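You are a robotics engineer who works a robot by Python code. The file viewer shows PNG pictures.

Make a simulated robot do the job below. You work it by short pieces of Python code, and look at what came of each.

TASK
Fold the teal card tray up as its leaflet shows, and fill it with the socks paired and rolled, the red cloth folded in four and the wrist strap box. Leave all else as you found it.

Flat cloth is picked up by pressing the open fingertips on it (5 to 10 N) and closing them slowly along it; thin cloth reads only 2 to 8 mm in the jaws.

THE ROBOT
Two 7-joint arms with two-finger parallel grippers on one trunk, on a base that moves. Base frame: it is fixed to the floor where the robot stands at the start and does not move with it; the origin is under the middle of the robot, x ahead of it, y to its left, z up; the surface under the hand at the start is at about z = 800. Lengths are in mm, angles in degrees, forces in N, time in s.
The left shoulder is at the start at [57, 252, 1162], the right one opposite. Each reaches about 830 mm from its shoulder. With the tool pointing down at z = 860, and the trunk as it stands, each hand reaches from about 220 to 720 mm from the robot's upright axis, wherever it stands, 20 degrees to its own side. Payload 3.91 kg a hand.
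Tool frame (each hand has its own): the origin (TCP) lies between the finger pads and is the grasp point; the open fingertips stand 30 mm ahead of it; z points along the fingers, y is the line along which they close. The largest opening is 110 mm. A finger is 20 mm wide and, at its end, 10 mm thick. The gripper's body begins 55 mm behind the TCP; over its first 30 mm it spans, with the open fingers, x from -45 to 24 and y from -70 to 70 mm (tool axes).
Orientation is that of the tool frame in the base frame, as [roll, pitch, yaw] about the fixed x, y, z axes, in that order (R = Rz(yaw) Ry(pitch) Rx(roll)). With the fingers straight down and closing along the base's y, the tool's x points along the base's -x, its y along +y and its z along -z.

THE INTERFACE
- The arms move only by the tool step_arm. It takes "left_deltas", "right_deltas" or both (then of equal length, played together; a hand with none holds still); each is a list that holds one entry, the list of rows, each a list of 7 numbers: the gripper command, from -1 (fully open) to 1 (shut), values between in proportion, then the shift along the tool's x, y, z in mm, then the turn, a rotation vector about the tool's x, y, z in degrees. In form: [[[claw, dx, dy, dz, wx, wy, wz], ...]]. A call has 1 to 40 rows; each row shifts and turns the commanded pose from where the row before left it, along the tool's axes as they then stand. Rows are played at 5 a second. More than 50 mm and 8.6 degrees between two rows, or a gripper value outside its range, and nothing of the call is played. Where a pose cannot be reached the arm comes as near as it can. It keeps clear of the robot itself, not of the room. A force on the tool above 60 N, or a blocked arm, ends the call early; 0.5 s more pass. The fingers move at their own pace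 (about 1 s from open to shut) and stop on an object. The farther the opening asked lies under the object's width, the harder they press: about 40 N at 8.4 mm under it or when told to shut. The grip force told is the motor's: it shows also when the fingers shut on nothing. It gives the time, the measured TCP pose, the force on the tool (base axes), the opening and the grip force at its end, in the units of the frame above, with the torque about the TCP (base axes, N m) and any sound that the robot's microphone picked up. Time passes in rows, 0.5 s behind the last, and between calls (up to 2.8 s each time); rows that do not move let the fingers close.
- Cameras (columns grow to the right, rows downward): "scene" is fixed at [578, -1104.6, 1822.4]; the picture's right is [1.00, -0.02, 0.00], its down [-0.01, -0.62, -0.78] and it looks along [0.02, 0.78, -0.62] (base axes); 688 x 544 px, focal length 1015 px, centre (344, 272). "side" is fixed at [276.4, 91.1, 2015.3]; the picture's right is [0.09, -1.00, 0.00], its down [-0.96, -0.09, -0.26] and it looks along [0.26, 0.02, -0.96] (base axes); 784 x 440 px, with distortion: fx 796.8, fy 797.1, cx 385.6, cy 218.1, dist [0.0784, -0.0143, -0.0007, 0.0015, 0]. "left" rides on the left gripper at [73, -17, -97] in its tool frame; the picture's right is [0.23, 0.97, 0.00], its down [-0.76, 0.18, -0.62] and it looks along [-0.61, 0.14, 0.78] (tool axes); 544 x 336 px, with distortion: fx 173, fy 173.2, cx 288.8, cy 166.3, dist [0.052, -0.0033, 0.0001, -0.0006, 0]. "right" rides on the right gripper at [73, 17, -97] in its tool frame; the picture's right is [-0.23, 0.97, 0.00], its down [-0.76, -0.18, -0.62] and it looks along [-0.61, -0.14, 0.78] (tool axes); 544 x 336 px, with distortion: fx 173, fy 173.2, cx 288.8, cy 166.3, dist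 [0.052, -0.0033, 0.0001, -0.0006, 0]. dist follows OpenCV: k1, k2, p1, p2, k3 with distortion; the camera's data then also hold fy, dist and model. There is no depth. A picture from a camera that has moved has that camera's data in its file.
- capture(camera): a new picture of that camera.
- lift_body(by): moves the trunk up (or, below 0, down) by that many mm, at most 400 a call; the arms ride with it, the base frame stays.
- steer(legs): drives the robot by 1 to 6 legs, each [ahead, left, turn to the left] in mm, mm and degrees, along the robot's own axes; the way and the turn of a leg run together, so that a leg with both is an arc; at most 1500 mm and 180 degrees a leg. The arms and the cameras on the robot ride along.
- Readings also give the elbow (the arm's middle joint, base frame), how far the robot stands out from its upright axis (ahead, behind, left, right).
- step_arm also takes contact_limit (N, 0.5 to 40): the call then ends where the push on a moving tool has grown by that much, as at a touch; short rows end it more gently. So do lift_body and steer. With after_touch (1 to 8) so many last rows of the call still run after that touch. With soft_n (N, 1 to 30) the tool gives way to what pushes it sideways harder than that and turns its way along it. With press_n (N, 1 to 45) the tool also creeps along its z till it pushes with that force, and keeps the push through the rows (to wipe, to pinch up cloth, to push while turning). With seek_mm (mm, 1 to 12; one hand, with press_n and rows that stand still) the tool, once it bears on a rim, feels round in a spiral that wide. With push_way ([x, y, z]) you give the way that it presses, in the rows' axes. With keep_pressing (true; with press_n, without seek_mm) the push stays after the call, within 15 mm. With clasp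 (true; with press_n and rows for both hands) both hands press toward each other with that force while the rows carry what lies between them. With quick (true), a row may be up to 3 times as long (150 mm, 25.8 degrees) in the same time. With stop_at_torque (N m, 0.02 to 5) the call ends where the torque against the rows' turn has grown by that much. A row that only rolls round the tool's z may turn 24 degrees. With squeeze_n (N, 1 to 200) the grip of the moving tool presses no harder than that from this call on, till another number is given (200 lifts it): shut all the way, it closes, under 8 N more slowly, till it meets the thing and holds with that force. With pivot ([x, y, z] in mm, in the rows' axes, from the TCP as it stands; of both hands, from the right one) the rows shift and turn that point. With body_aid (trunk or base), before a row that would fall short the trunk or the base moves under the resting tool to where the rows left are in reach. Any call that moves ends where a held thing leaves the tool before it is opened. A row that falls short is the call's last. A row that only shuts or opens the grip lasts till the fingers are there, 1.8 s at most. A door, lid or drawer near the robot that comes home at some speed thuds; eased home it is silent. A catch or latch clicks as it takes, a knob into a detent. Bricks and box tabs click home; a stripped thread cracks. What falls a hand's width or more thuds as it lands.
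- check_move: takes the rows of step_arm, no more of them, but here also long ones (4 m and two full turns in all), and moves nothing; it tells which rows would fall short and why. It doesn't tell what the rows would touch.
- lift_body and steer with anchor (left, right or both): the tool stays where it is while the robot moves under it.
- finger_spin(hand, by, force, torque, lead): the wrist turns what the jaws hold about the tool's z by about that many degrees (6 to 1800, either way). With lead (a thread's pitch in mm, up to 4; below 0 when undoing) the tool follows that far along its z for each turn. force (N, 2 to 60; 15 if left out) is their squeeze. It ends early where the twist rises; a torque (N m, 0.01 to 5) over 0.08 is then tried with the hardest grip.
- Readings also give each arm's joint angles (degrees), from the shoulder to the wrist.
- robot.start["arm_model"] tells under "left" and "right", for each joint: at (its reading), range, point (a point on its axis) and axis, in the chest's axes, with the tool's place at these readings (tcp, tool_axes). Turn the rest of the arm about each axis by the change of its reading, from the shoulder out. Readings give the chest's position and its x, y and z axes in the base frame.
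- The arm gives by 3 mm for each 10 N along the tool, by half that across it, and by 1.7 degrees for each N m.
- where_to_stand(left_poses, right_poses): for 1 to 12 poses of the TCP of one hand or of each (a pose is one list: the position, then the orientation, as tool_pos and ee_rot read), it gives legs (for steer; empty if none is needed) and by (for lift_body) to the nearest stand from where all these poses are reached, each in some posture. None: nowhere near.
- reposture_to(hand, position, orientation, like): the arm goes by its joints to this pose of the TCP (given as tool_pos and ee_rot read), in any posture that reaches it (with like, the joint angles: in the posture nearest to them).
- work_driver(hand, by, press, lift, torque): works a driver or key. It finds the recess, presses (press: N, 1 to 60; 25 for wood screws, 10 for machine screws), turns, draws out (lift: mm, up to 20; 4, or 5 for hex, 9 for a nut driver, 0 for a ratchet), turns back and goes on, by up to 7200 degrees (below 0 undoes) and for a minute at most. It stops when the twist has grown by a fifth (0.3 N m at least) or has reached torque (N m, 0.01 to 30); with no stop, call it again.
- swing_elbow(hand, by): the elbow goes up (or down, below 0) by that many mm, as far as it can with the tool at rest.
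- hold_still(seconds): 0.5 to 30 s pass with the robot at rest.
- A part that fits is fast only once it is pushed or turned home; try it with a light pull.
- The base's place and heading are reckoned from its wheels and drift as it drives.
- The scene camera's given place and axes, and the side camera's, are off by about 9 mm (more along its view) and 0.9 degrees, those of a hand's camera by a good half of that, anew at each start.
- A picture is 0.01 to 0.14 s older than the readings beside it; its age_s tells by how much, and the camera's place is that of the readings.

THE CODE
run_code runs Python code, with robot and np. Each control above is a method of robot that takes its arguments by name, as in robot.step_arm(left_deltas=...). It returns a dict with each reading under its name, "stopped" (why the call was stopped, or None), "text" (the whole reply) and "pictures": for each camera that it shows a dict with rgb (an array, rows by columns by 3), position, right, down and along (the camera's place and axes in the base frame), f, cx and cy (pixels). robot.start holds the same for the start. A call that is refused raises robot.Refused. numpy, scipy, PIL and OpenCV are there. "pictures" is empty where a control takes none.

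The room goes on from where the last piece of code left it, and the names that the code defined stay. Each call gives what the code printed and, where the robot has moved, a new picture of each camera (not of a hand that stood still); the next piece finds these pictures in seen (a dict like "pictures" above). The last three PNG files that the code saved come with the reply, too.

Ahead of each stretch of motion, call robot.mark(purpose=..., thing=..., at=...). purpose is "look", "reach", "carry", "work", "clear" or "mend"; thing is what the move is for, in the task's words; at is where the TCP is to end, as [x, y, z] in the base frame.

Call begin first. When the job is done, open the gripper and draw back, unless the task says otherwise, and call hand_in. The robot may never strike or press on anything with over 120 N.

Request:
begin()

```text
The code runs in /workdir/runs/start0.
time_s: 0.0
left_tool_pos: [605.9, 249.2, 880.5]
left_ee_rot: [180.0, -0.5, 179.9]
left_wrist_force: [0.0, 0.0, 0.0]
left_torque: [0.0, 0.0, 0.0]
left_gripper_width: 109.9
left_gripper_force: 0.1
left_joint angles: [72.8, 10.8, -17.2, 70.4, 22.2, -115.4, 13.4]
left_elbow: [322.1, 306.0, 965.9]
right_tool_pos: [432.8, -55.0, 1012.9]
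right_ee_rot: [180.0, -0.2, 179.8]
right_wrist_force: [0.0, 0.0, 0.0]
right_torque: [0.0, 0.0, 0.0]
right_gripper_width: 109.9
right_gripper_force: 0.0
right_joint angles: [112.9, 23.0, -81.4, 107.7, -88.5, 98.0, -95.1]
right_elbow: [375.2, -355.1, 1158.9]
trunk travel left (down, up): [-424.0, 91.0]
robot x, y, heading: [1.6, -0.7, -0.0]
stands out: [650.0, 280.0, 370.0, 410.0]
chest position: [39.1, -0.1, 1170.5]
chest axes: [[0.9118, 0.0, -0.4107], [0.0, 1.0, 0.0], [0.4107, 0.0, 0.9118]]
at 0 s; pictures: scene, right, left, side
```

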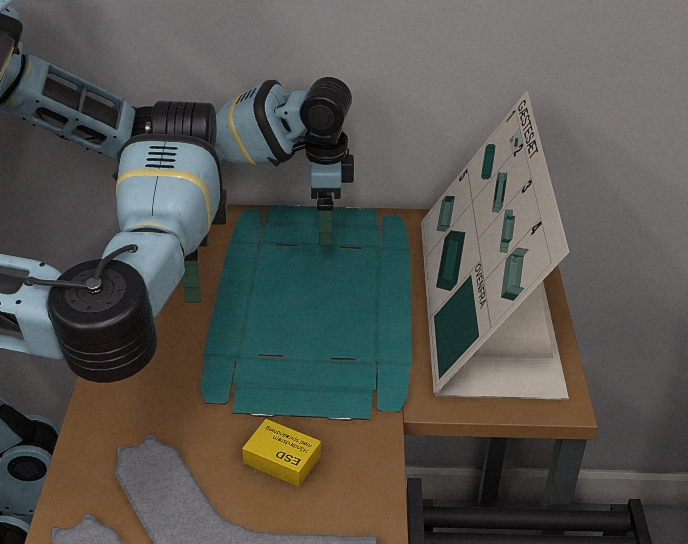

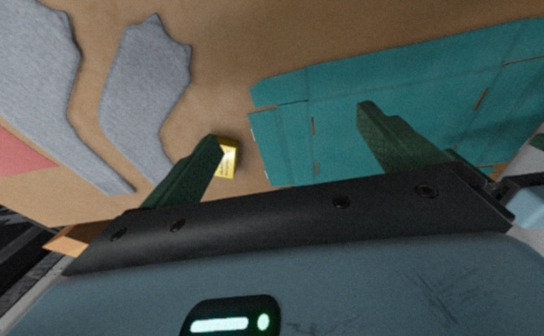

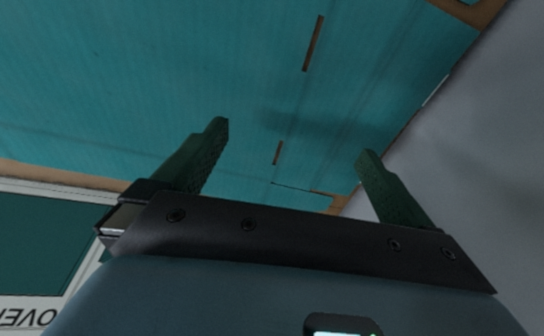

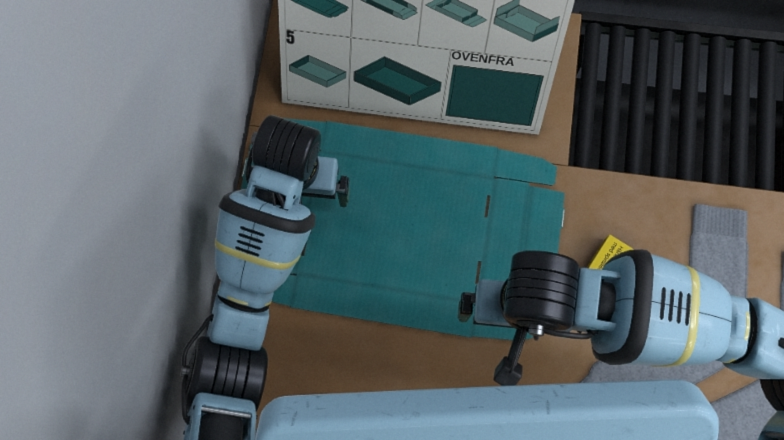

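```python
import numpy as np, cv2, json
from PIL import Image
s=robot.start
print({k:(v if k not in('pictures','text') else None) for k,v in s.items()})
for k,v in s['pictures'].items():
    print(k,{a:(b if a!='rgb' else b.shape) for a,b in v.items()})
def crop(img,x0,y0,x1,y1,sc,name):
    im=Image.fromarray(img[y0:y1,x0:x1]).resize((int((x1-x0)*sc),int((y1-y0)*sc)),Image.BICUBIC); im.save(name)
P0=s['pictures']
crop(P0['scene']['rgb'],400,80,600,420,4,'a.png')
crop(P0['side']['rgb'],260,0,600,150,4,'b.png')
crop(P0['scene']['rgb'],180,190,440,440,4,'c.png')
```

```text
{'stopped': None, 'text': None, 'time_s': 0.0, 'left_tool_pos': [605.9, 249.2, 880.5], 'left_ee_rot': [180.0, -0.5, 179.9], 'left_wrist_force': [0.0, 0.0, 0.0], 'left_torque': [0.0, 0.0, 0.0], 'left_gripper_width': 109.9, 'left_gripper_force': 0.1, 'left_joint angles': [72.8, 10.8, -17.2, 70.4, 22.2, -115.4, 13.4], 'left_elbow': [322.1, 306.0, 965.9], 'right_tool_pos': [432.8, -55.0, 1012.9], 'right_ee_rot': [180.0, -0.2, 179.8], 'right_wrist_force': [0.0, 0.0, 0.0], 'right_torque': [0.0, 0.0, 0.0], 'right_gripper_width': 109.9, 'right_gripper_force': 0.0, 'right_joint angles': [112.9, 23.0, -81.4, 107.7, -88.5, 98.0, -95.1], 'right_elbow': [375.2, -355.1, 1158.9], 'trunk travel left (down, up)': [-424.0, 91.0], 'robot x, y, heading': [1.6, -0.7, -0.0], 'stands out': [650.0, 280.0, 370.0, 410.0], 'chest position': [39.1, -0.1, 1170.5], 'chest axes': [[0.9118, 0.0, -0.4107], [0.0, 1.0, 0.0], [0.4107, 0.0, 0.9118]], 'pictures': None, 'arm_model': {'left': {'at': [72.8, 10.83, -17.22, 70.37, 22.19, -115.45, 13.38], 'range': [[-66.0, 170.0], [-23.0, 147.0], [-147.0, 147.0], [2.0, 144.0], [-164.0, 164.0], [-115.0, 115.0], [-172.0, 172.0]], 'point': [[20.0, 182.0, 0.0], [20.0, 252.0, 0.0], [113.7, 270.8, -29.0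], [342.3, 305.8, -69.8], [427.5, 293.3, -13.6], [559.4, 249.2, 142.3], [581.5, 249.3, 92.0]], 'axis': [[0.0, -1.0, 0.0], [0.2956, 0.0, 0.9553], [-0.9383, -0.1878, 0.2904], [0.0838, -0.9382, -0.3359], [-0.6312, 0.2108, -0.7464], [-0.2136, -0.9724, -0.094], [-0.4021, -0.0002, 0.9156]], 'slides': [False, False, False, False, False, False, False], 'tcp': [635.8, 249.3, -31.6], 'tool_axes': [[-0.9156, 0.002, -0.4021], [0.0018, 1.0, 0.001], [0.4021, 0.0002, -0.9156]]}, 'right': {'at': [112.91, 23.05, -81.45, 107.66, -88.49, 98.01, -95.14], 'range': [[-66.0, 170.0], [-23.0, 147.0], [-147.0, 147.0], [2.0, 144.0], [-164.0, 164.0], [-115.0, 115.0], [-172.0, 172.0]], 'point': [[20.0, -182.0, 0.0], [20.0, -252.0, 0.0], [104.6, -291.1, 35.8], [311.0, -355.0, 127.8], [340.7, -261.0, 157.0], [346.4, -55.1, 191.5], [368.8, -55.0, 141.3]], 'axis': [[0.0, -1.0, 0.0], [0.3893, 0.0, -0.9211], [0.8476, -0.3915, 0.3582], [-0.4386, -0.1368, 0.8882], [0.0275, 0.9858, 0.1654], [-0.9095, 0.0934, -0.4051], [0.4069, 0.0007, -0.9135]], 'slides': [False, False, False, False, False, False, False], 'tcp': [423.7, -54.9, 18.0], 'tool_axes': [[-0.9135, 0.0037, -0.4069], [0.0031, 1.0, 0.0021], [0.4069, 0.0007, -0.9135]]}}}
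scene {'position': array([  578. , -1104.6,  1822.4]), 'right': array([ 0.9997, -0.0225,  0.    ]), 'down': array([-0.014 , -0.621 , -0.7837]), 'along': array([ 0.0177,  0.7835, -0.6212]), 'f': 1015.1, 'cx': 344.0, 'cy': 272.0, 'age_s': 0.077, 'rgb': (544, 688, 3)}
right {'position': array([ 360.5,  -37.7, 1110.8]), 'right': array([ 2.323e-01,  9.727e-01, -3.000e-04]), 'down': array([ 0.763 , -0.1821,  0.6203]), 'along': array([ 0.6032, -0.1443, -0.7844]), 'f': 173.0, 'cx': 288.8, 'cy': 166.3, 'fy': 173.2, 'dist': array([ 0.052 , -0.0033,  0.0001, -0.0006,  0.    ]), 'model': 'radial', 'age_s': 0.079, 'rgb': (336, 544, 3)}
left {'position': array([533.1, 231.8, 978.1]), 'right': array([-0.2236,  0.9747,  0.0024]), 'down': array([0.7679, 0.1747, 0.6162]), 'along': array([ 0.6002,  0.1396, -0.7875]), 'f': 173.0, 'cx': 288.8, 'cy': 166.3, 'fy': 173.2, 'dist': array([ 0.052 , -0.0033,  0.0001, -0.0006,  0.    ]), 'model': 'radial', 'age_s': 0.072, 'rgb': (336, 544, 3)}
side {'position': array([ 276.4,   91.1, 2015.3]), 'right': array([ 0.0895, -0.996 ,  0.    ]), 'down': array([-0.9611, -0.0863, -0.2622]), 'along': array([ 0.2611,  0.0235, -0.965 ]), 'f': 796.8, 'cx': 385.6, 'cy': 218.1, 'fy': 797.1, 'dist': array([ 0.0784, -0.0143, -0.0007,  0.0015,  0.    ]), 'model': 'radial', 'age_s': 0.089, 'rgb': (440, 784, 3)}
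at 0 s; pictures: a.png, b.png, c.png
```

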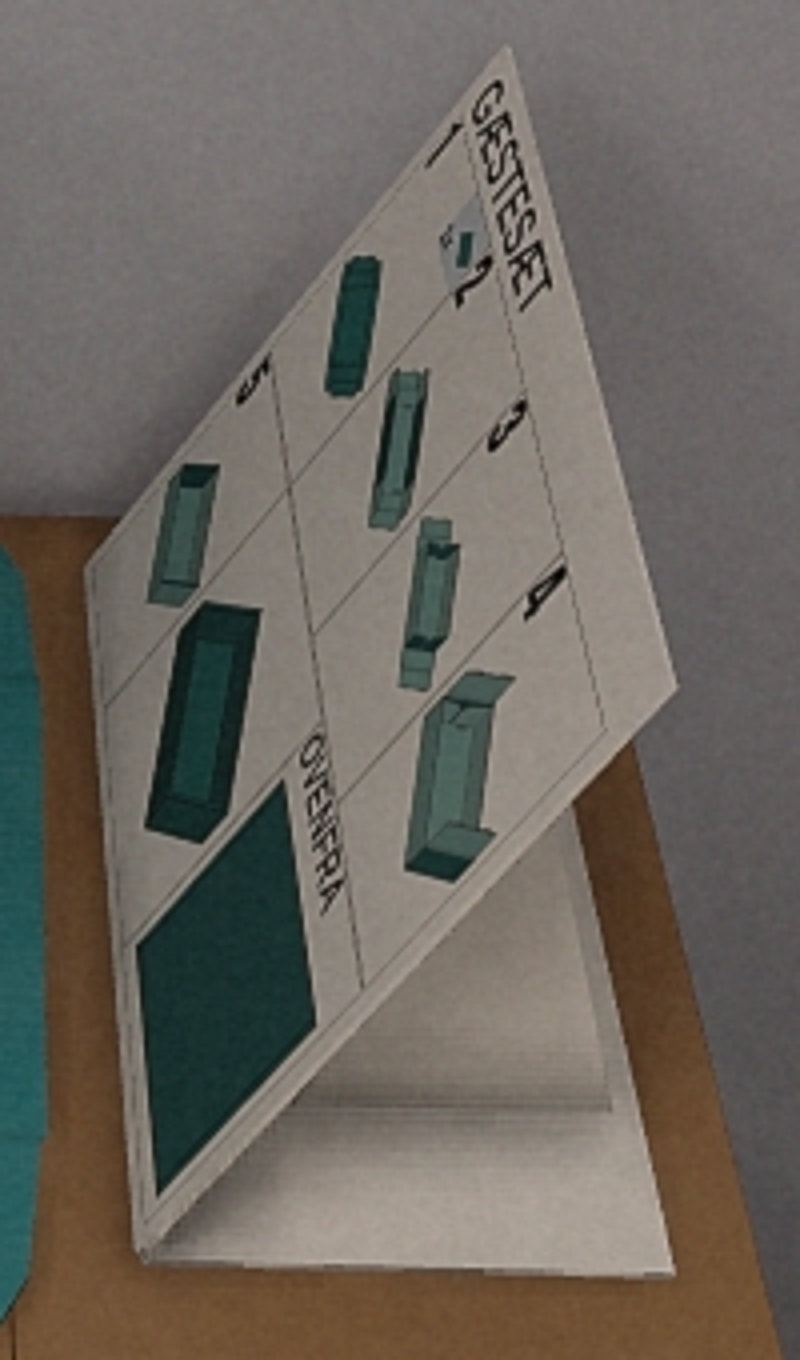

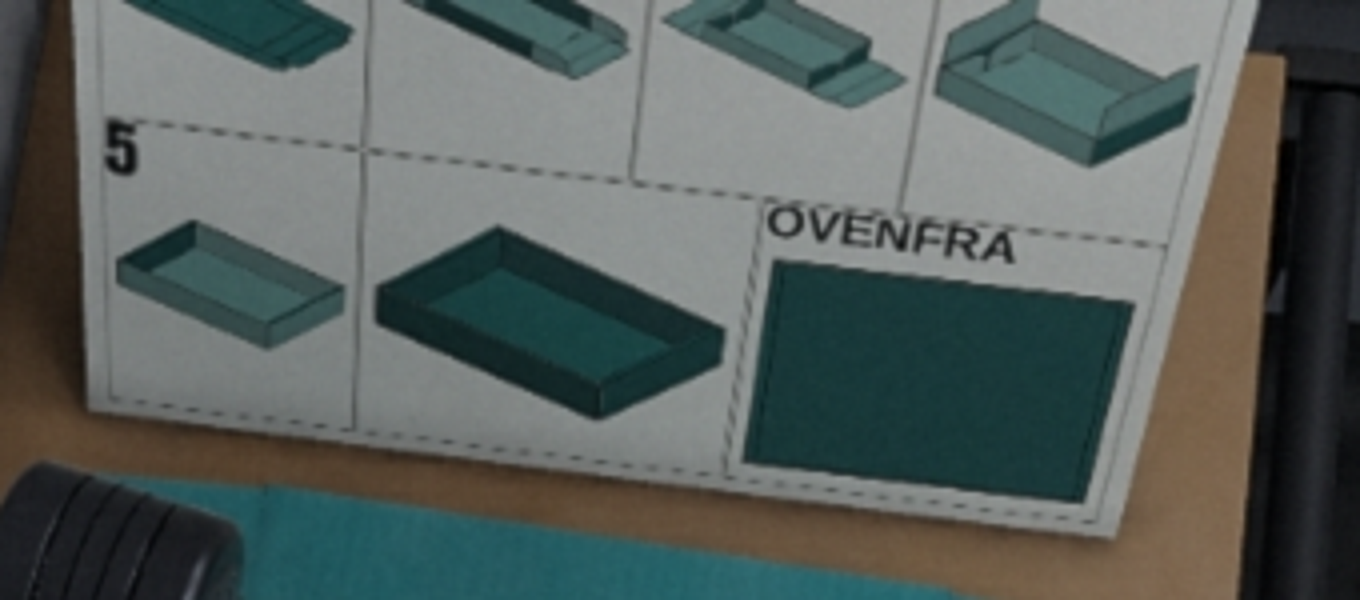

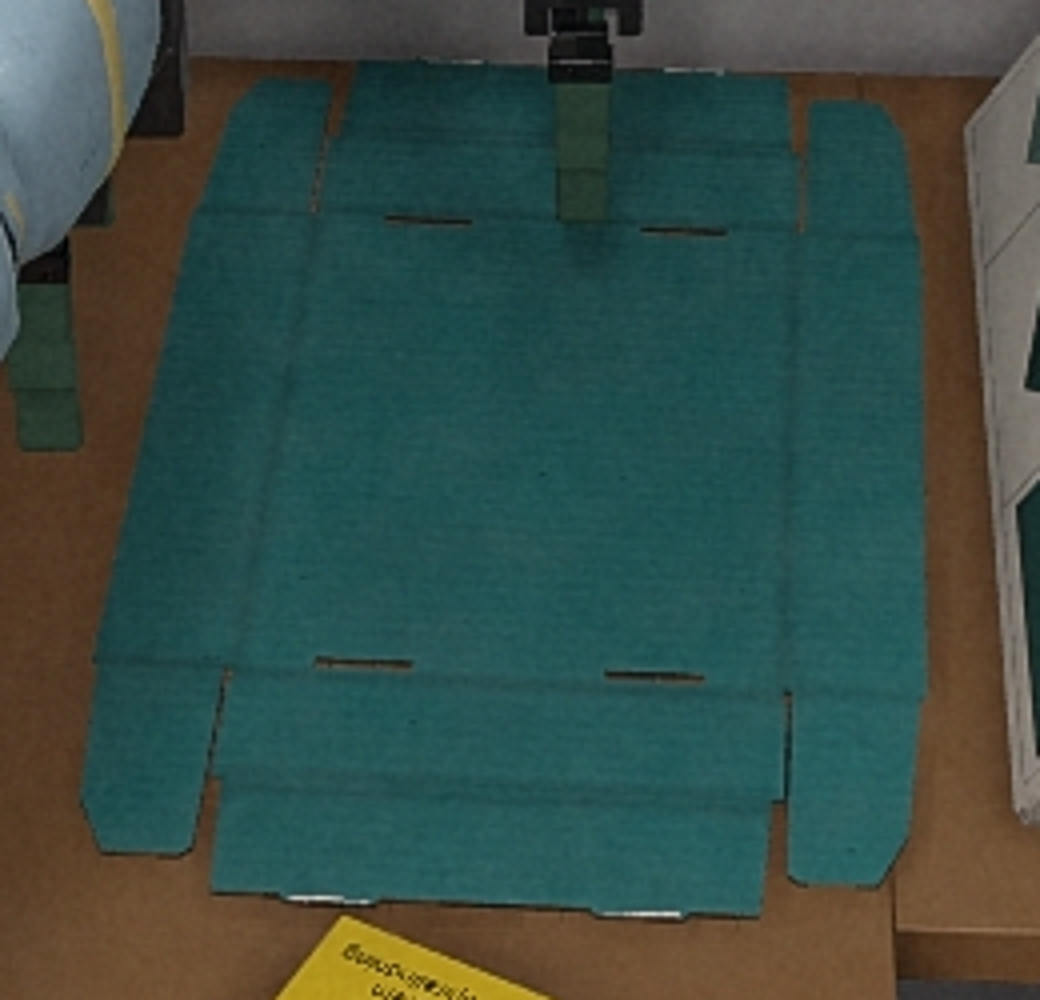

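```python
from scipy.spatial.transform import Rotation as Rot
def camR(c): return np.array([c['right'],c['down'],c['along']])
def K(c): return np.array([[c['f'],0,c['cx']],[0,c.get('fy',c['f']),c['cy']],[0,0,1.]])
def proj(c,P):
    P=np.asarray(P,float).reshape(-1,3)
    Q=(P-c['position'])@camR(c).T
    x=Q[:,0]/Q[:,2]; y=Q[:,1]/Q[:,2]
    d=c.get('dist')
    if d is not None:
        r2=x*x+y*y; k=1+d[0]*r2+d[1]*r2*r2+d[4]*r2**3
        xd=x*k+2*d[2]*x*y+d[3]*(r2+2*x*x); yd=y*k+d[2]*(r2+2*y*y)+2*d[3]*x*y
        bad=(r2>7)|(Q[:,2]<=0)
        x,y=xd,yd
        x=np.where(bad,-99,x); y=np.where(bad,-99,y)
    return np.c_[c['f']*x+c['cx'],c.get('fy',c['f'])*y+c['cy']]
def ray(c,uv):
    uv=np.asarray(uv,float).reshape(-1,1,2)
    d=c.get('dist')
    n=cv2.undistortPointsIter(uv,K(c),np.array(d if d is not None else [0,0,0,0,0.]),None,None,(cv2.TERM_CRITERIA_COUNT|cv2.TERM_CRITERIA_EPS,100,1e-9)).reshape(-1,2)
    v=np.c_[n,np.ones(len(n))]@camR(c)
    return v/np.linalg.norm(v,axis=1,keepdims=True)
def bp(c,uv,z=800):
    v=ray(c,uv); t=(z-c['position'][2])/v[:,2]
    return c['position']+v*t[:,None]
def tri(obs):
    A=np.zeros((3,3));b=np.zeros(3)
    for c,uv in obs:
        v=ray(c,uv)[0]; M=np.eye(3)-np.outer(v,v); A+=M; b+=M@c['position']
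    p=np.linalg.solve(A,b)
    return p,[np.linalg.norm(np.cross(p-c['position'],ray(c,uv)[0])) for c,uv in obs]
def ortho(c,x0,x1,y0,y1,z=800,sc=2,name=None,grid=50,gain=1.0):
    # image: up = +x, left = +y
    xs=x1-(np.arange(int((x1-x0)*sc))+.5)/sc; ys=y1-(np.arange(int((y1-y0)*sc))+.5)/sc
    X,Y=np.meshgrid(xs,ys,indexing='ij')
    uv=proj(c,np.c_[X.ravel(),Y.ravel(),np.full(X.size,z)]).reshape(X.shape+(2,)).astype(np.float32)
    im=cv2.remap(np.ascontiguousarray(c['rgb']),uv[...,0]-0.0,uv[...,1]-0.0,cv2.INTER_CUBIC)
    im=np.clip(im.astype(float)*gain,0,255).astype(np.uint8)
    if grid:
        ov=im.copy()
        for x in range(int(np.ceil(x0/grid)*grid),int(x1),grid):
            r=int((x1-x)*sc); cv2.line(ov,(0,r),(im.shape[1],r),(255,255,0),1)
        for y in range(int(np.ceil(y0/grid)*grid),int(y1),grid):
            q=int((y1-y)*sc); cv2.line(ov,(q,0),(q,im.shape[0]),(255,255,0),1)
        im=cv2.addWeighted(ov,.3,im,.7,0)
        for x in range(int(np.ceil(x0/grid)*grid),int(x1),grid):
            cv2.putText(im,str(x),(2,int((x1-x)*sc)-2),0,.45,(255,255,255),1)
        for y in range(int(np.ceil(y0/grid)*grid),int(y1),grid):
            cv2.putText(im,str(y),(int((y1-y)*sc)+2,12),0,.45,(255,255,255),1)
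    if name: Image.fromarray(im).save(name)
    return im
ortho(P0['scene'],200,1000,-600,450,800,1.3,'a.png',gain=1.4)
ortho(P0['side'],200,1000,-600,450,800,1.3,'b.png',gain=1.4)
ortho(P0['right'],200,1000,-900,450,800,1.0,'c.png',gain=1.4)
```

```text
at 0 s; pictures: a.png, b.png, c.png
```

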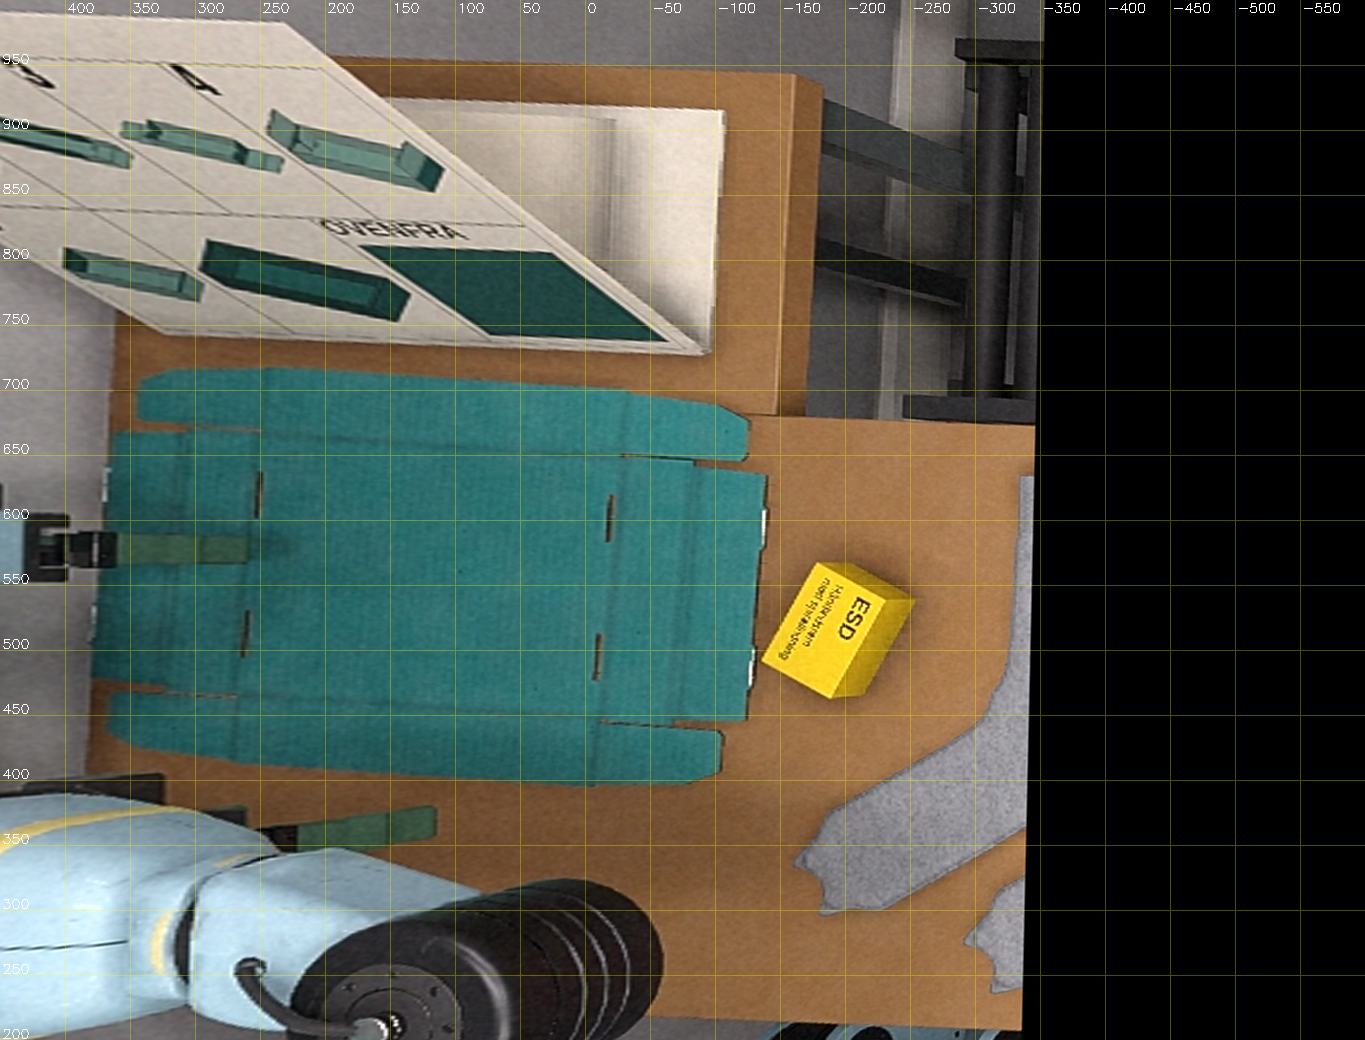

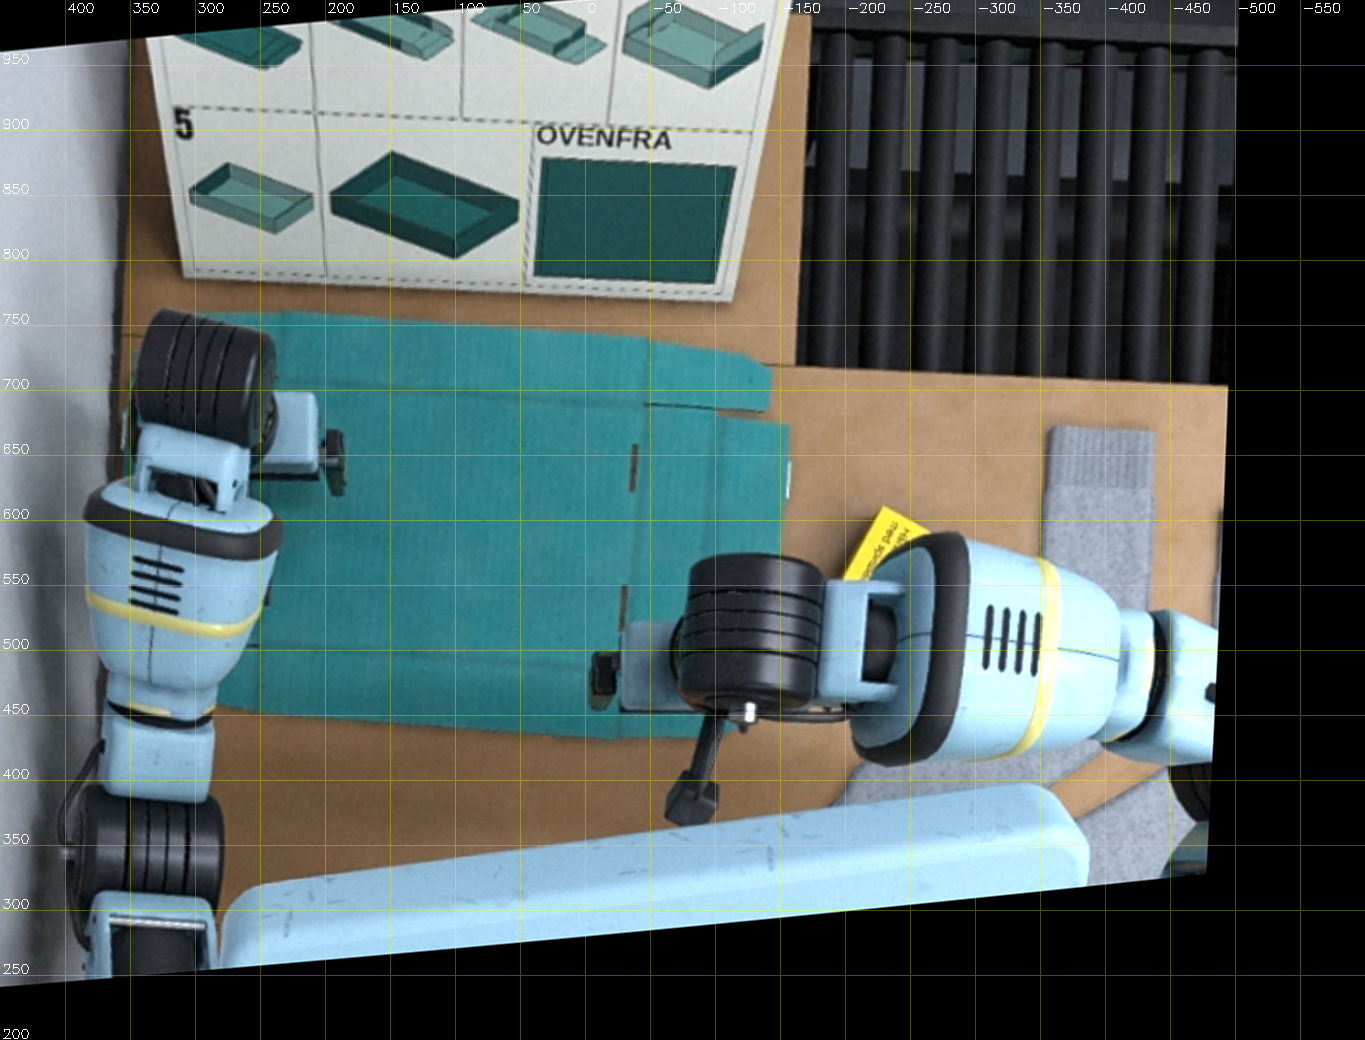

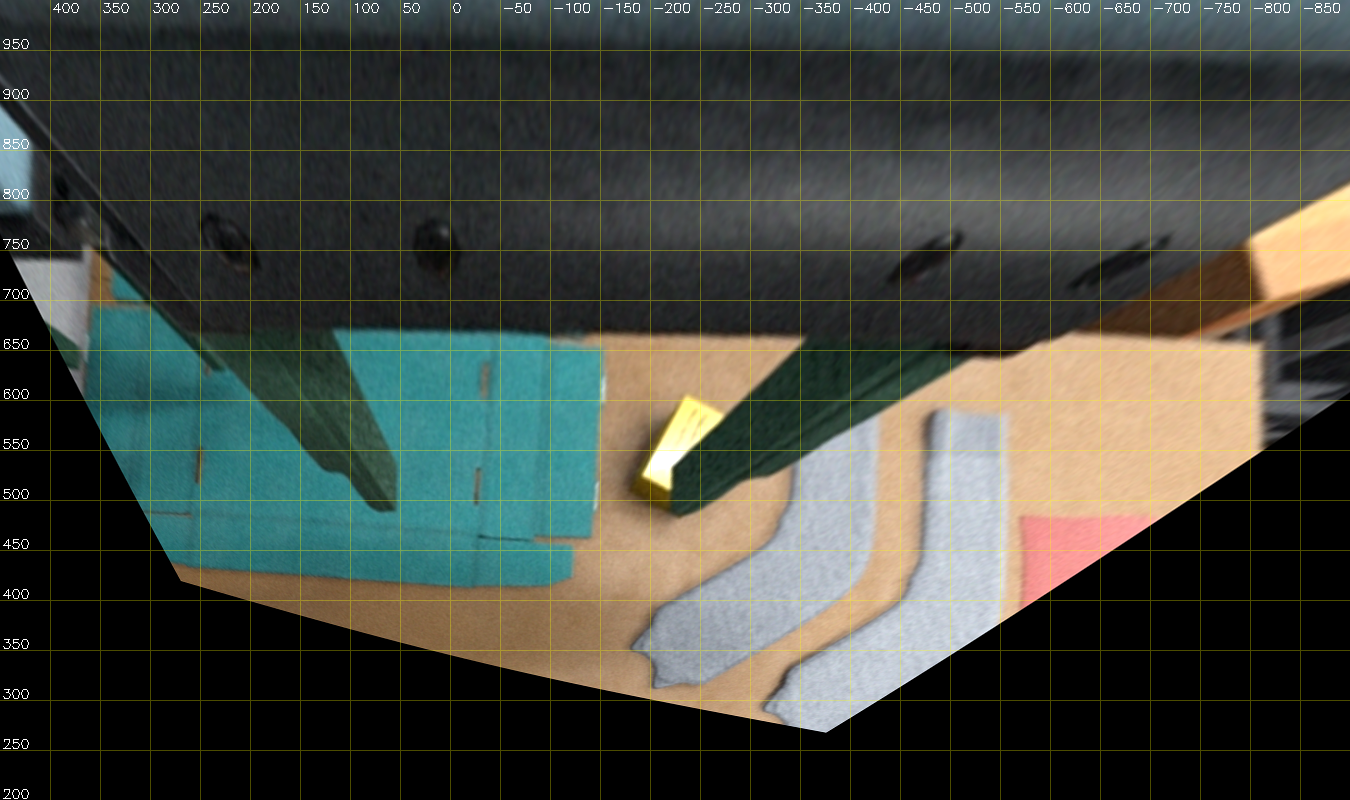

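```python
src=np.float32([[400+505/4,80+43/4],[400+678/4,80+686/4],[400+140/4,80+1255/4],[400+86/4,80+570/4]])
W,H=1400,980
dst=np.float32([[0,0],[W,0],[W,H],[0,H]])
M=cv2.getPerspectiveTransform(src,dst)
# average several captures
def avgcap(cam,n=6):
    ims=[];
    for i in range(n):
        r=robot.capture(camera=cam); c=r['pictures'][cam]; ims.append(c['rgb'].astype(float))
    c=dict(c); c['rgb']=np.clip(np.mean(ims,0)+.5,0,255).astype(np.uint8); return c
A0={k:avgcap(k) for k in ['scene','side','left','right']}
im=cv2.warpPerspective(A0['scene']['rgb'],M,(W,H),flags=cv2.INTER_CUBIC)
Image.fromarray(np.clip(im*1.5,0,255).astype(np.uint8)).save('a.png')
crop(A0['left']['rgb'],0,0,544,336,2.5,'b.png')
crop(A0['right']['rgb'],0,0,544,336,2.5,'c.png')
```

```text
at 0 s; pictures: a.png, b.png, c.png
```

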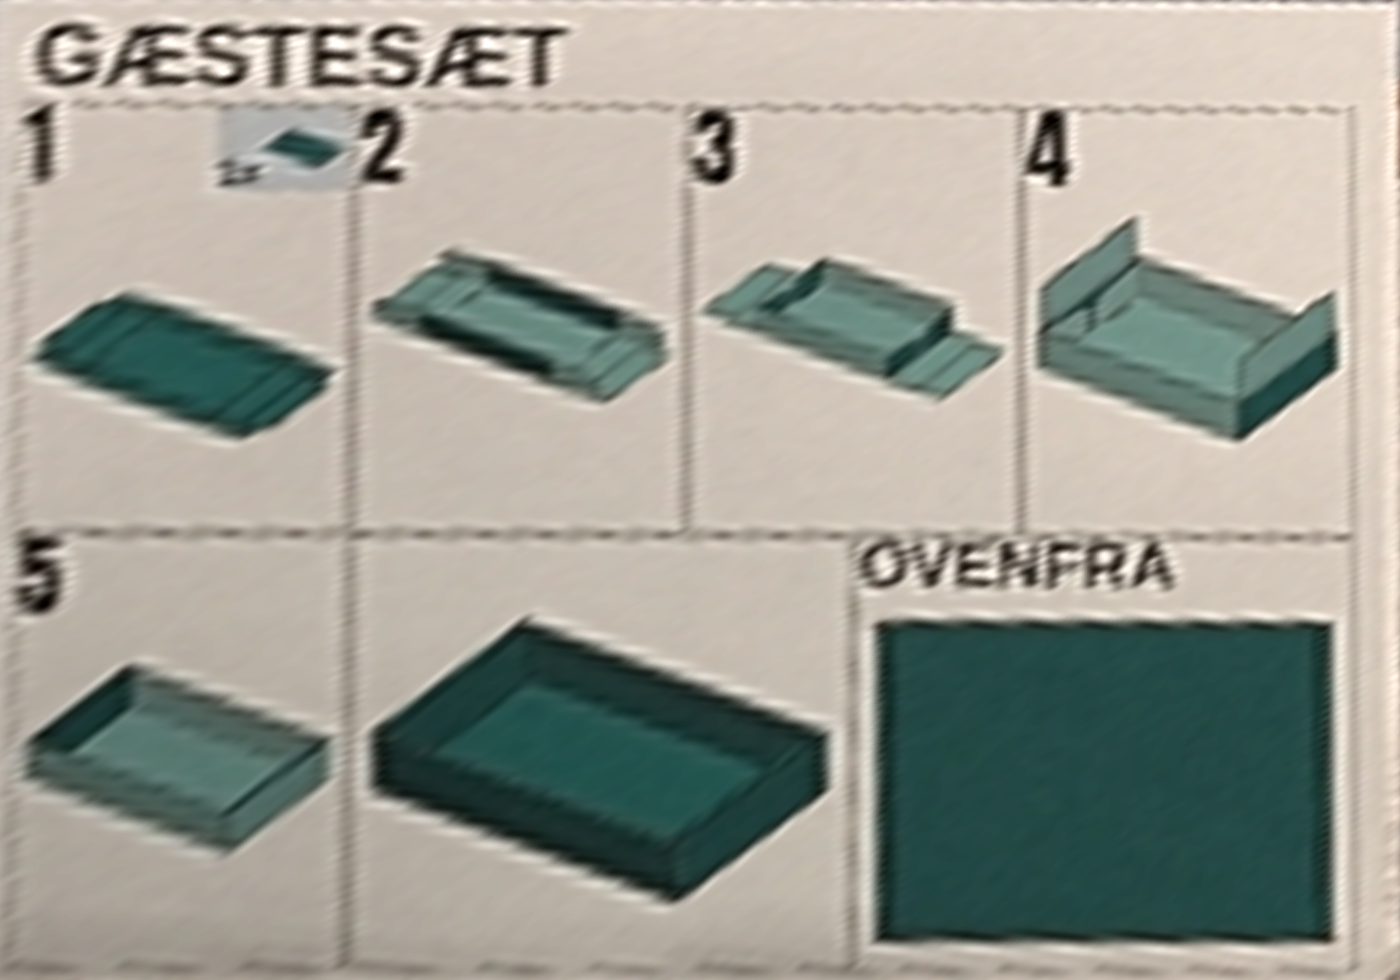

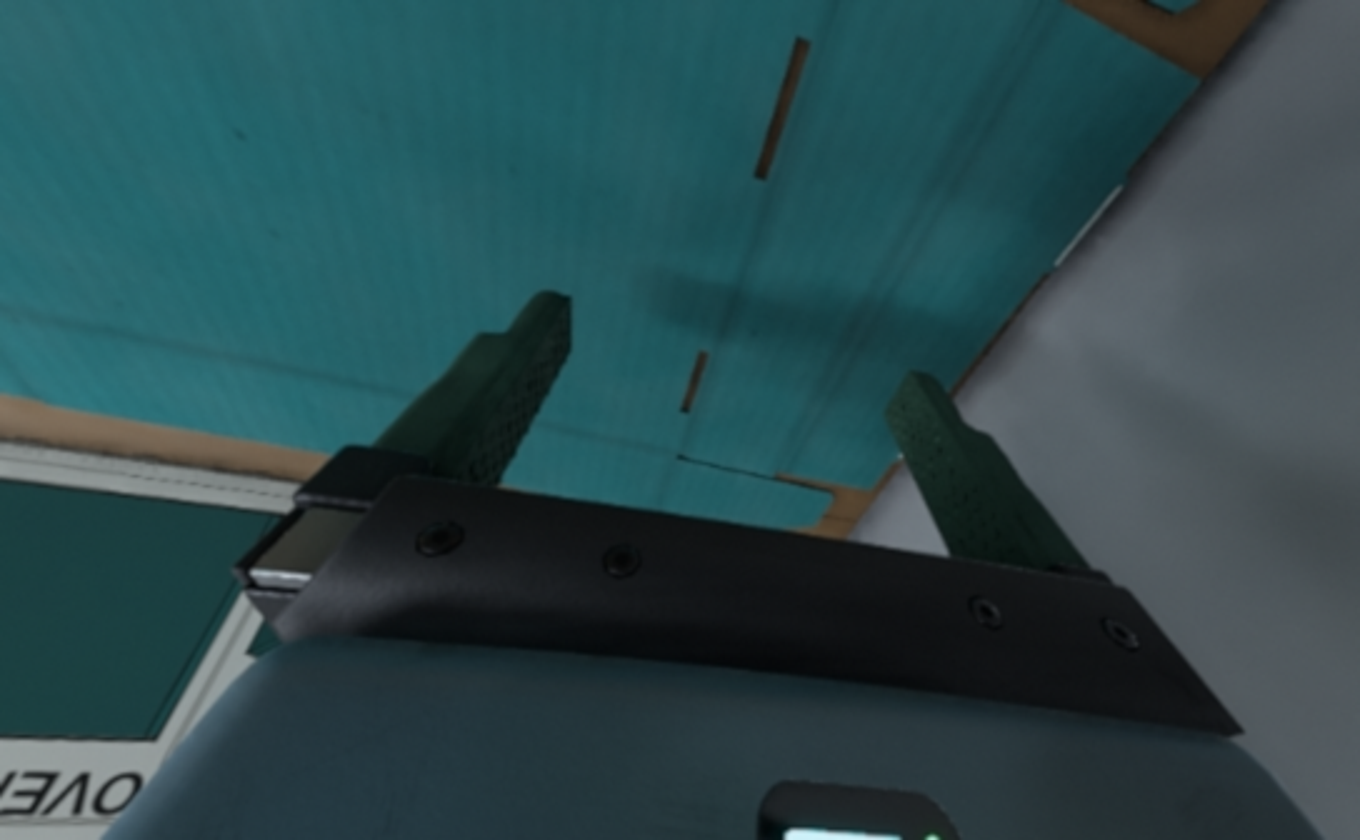

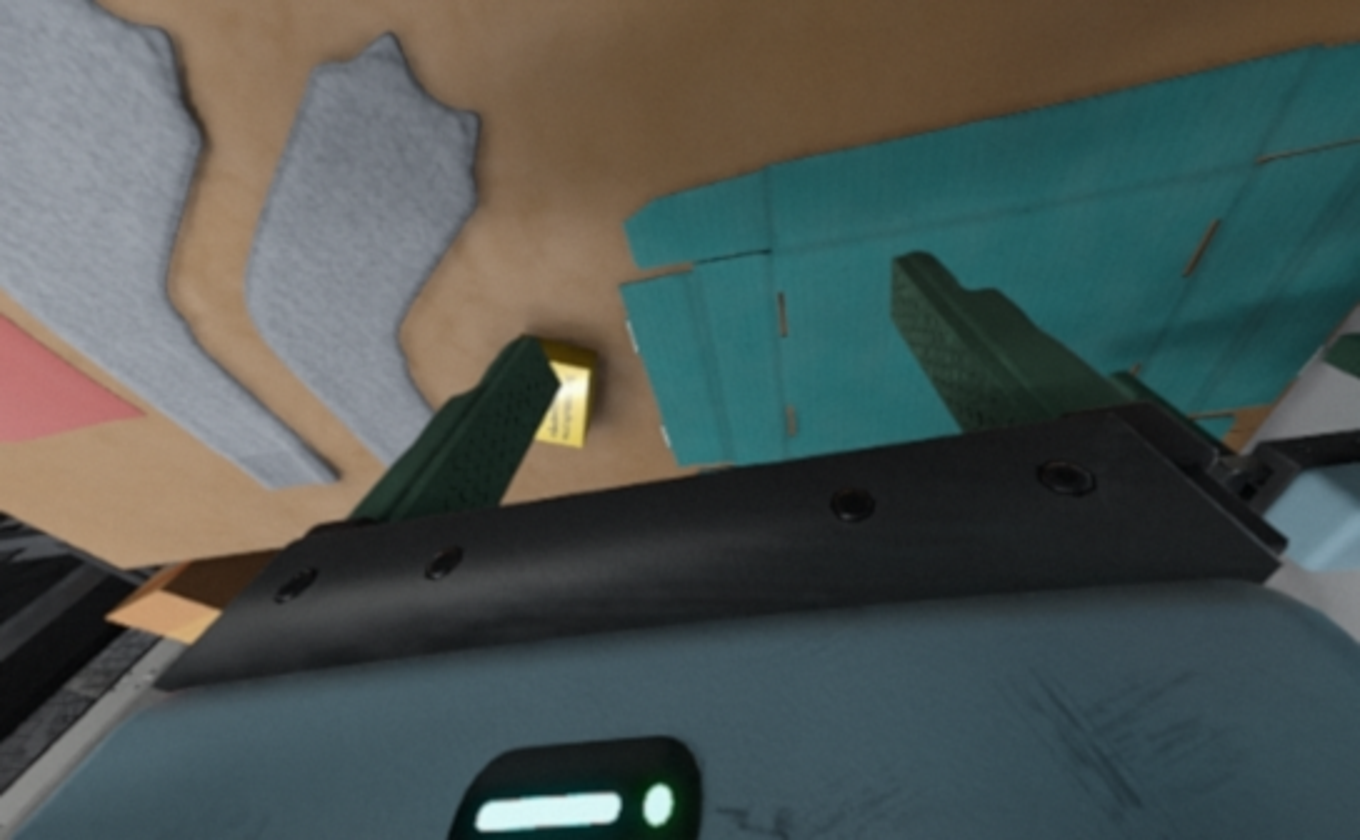

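```python
def zoom(c,x0,y0,x1,y1,sc,name=None,gain=1.0,step=10,pts=None):
    img=c['rgb'] if isinstance(c,dict) else c
    im=cv2.resize(img[y0:y1,x0:x1],None,fx=sc,fy=sc,interpolation=cv2.INTER_CUBIC)
    im=np.clip(im.astype(float)*gain,0,255).astype(np.uint8)
    if step:
        for x in range(int(np.ceil(x0/step)*step),x1,step):
            q=int((x-x0+.5)*sc); cv2.line(im,(q,0),(q,7),(255,255,0),1)
            if x%(2*step)==0: cv2.putText(im,str(x),(q-12,20),0,.4,(255,255,0),1)
        for y in range(int(np.ceil(y0/step)*step),y1,step):
            q=int((y-y0+.5)*sc); cv2.line(im,(0,q),(7,q),(255,255,0),1)
            if y%(2*step)==0: cv2.putText(im,str(y),(9,q+4),0,.4,(255,255,0),1)
    if pts is not None:
        for p in pts:
            cv2.circle(im,(int((p[0]-x0+.5)*sc),int((p[1]-y0+.5)*sc)),3,(255,0,0),1)
    if name: Image.fromarray(im).save(name)
    return im
zoom(A0['scene'],190,335,420,430,6,'a.png',1.6)
zoom(A0['scene'],210,180,430,270,6,'b.png',1.6)
zoom(A0['side'],440,130,640,350,5,'c.png',1.5)
```

```text
at 0 s; pictures: a.png, b.png, c.png
```

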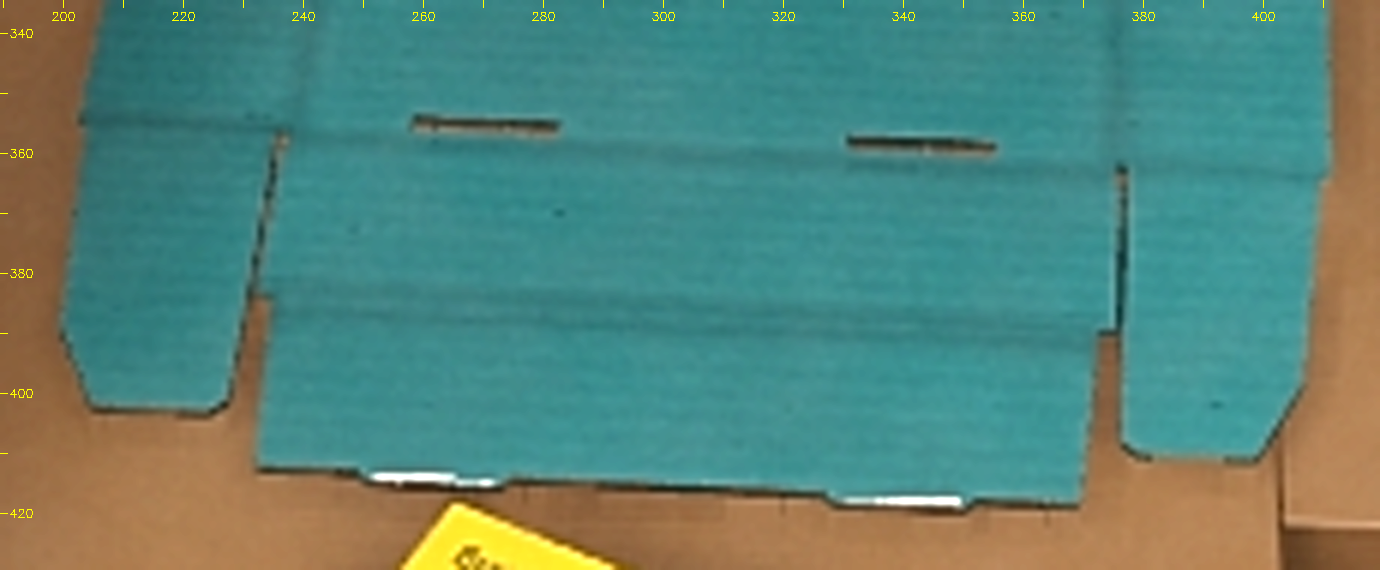

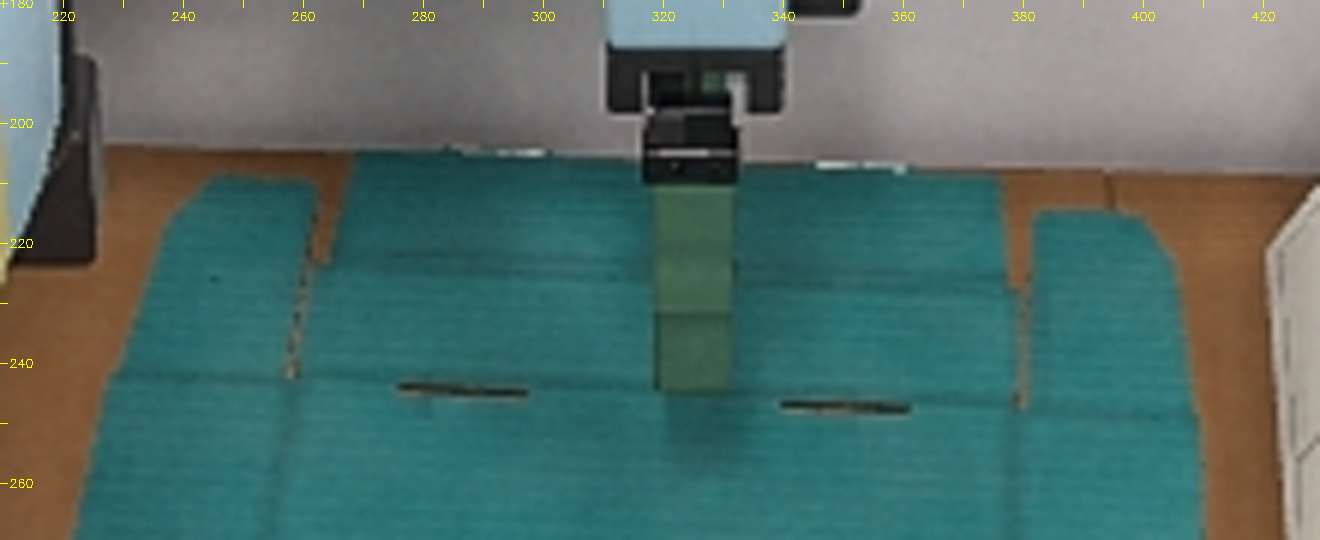

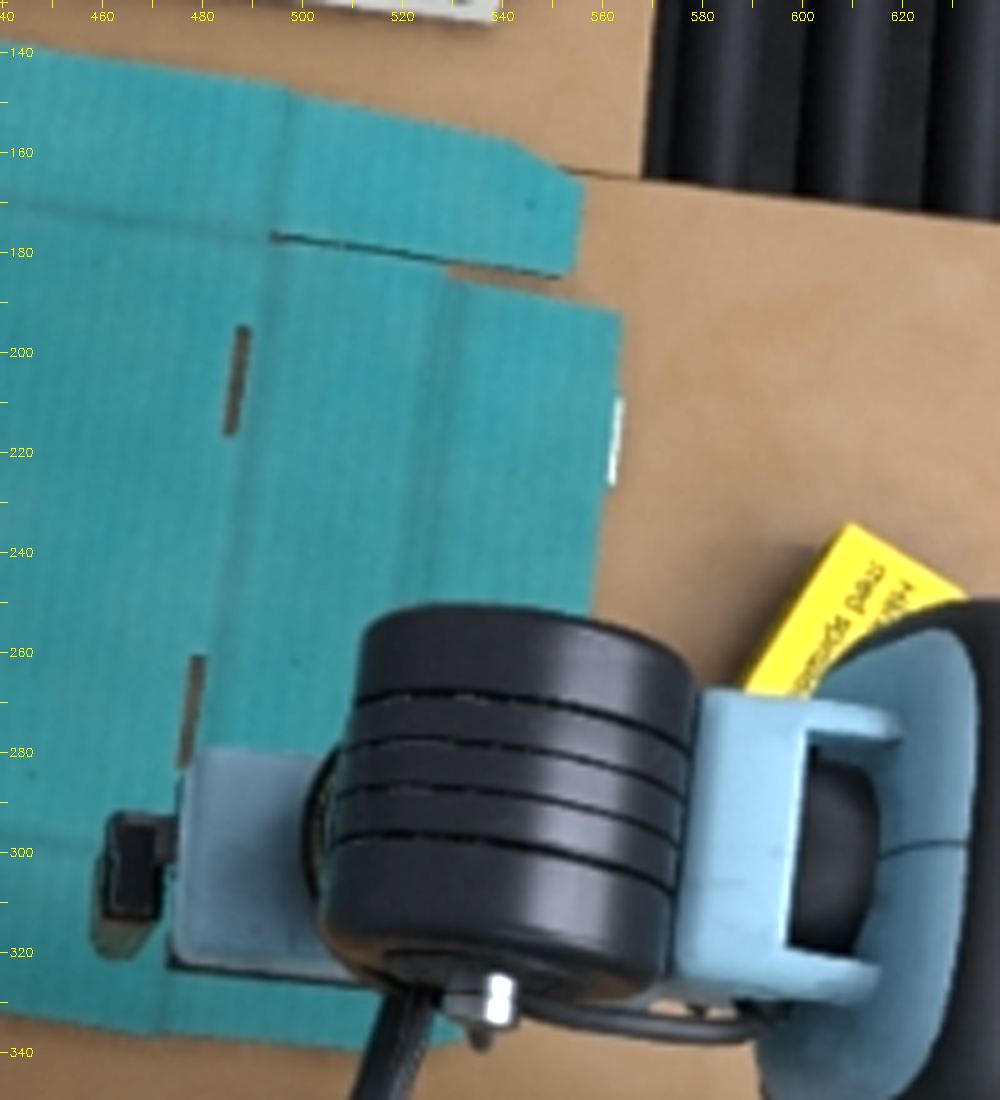

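```python
zoom(A0['right'],230,0,544,200,4.4,'a.png',1.4)
zoom(A0['left'],200,0,544,230,4,'b.png',1.5)
zoom(A0['side'],220,90,440,340,4.5,'c.png',1.5)
```

```text
at 0 s; pictures: a.png, b.png, c.png
```

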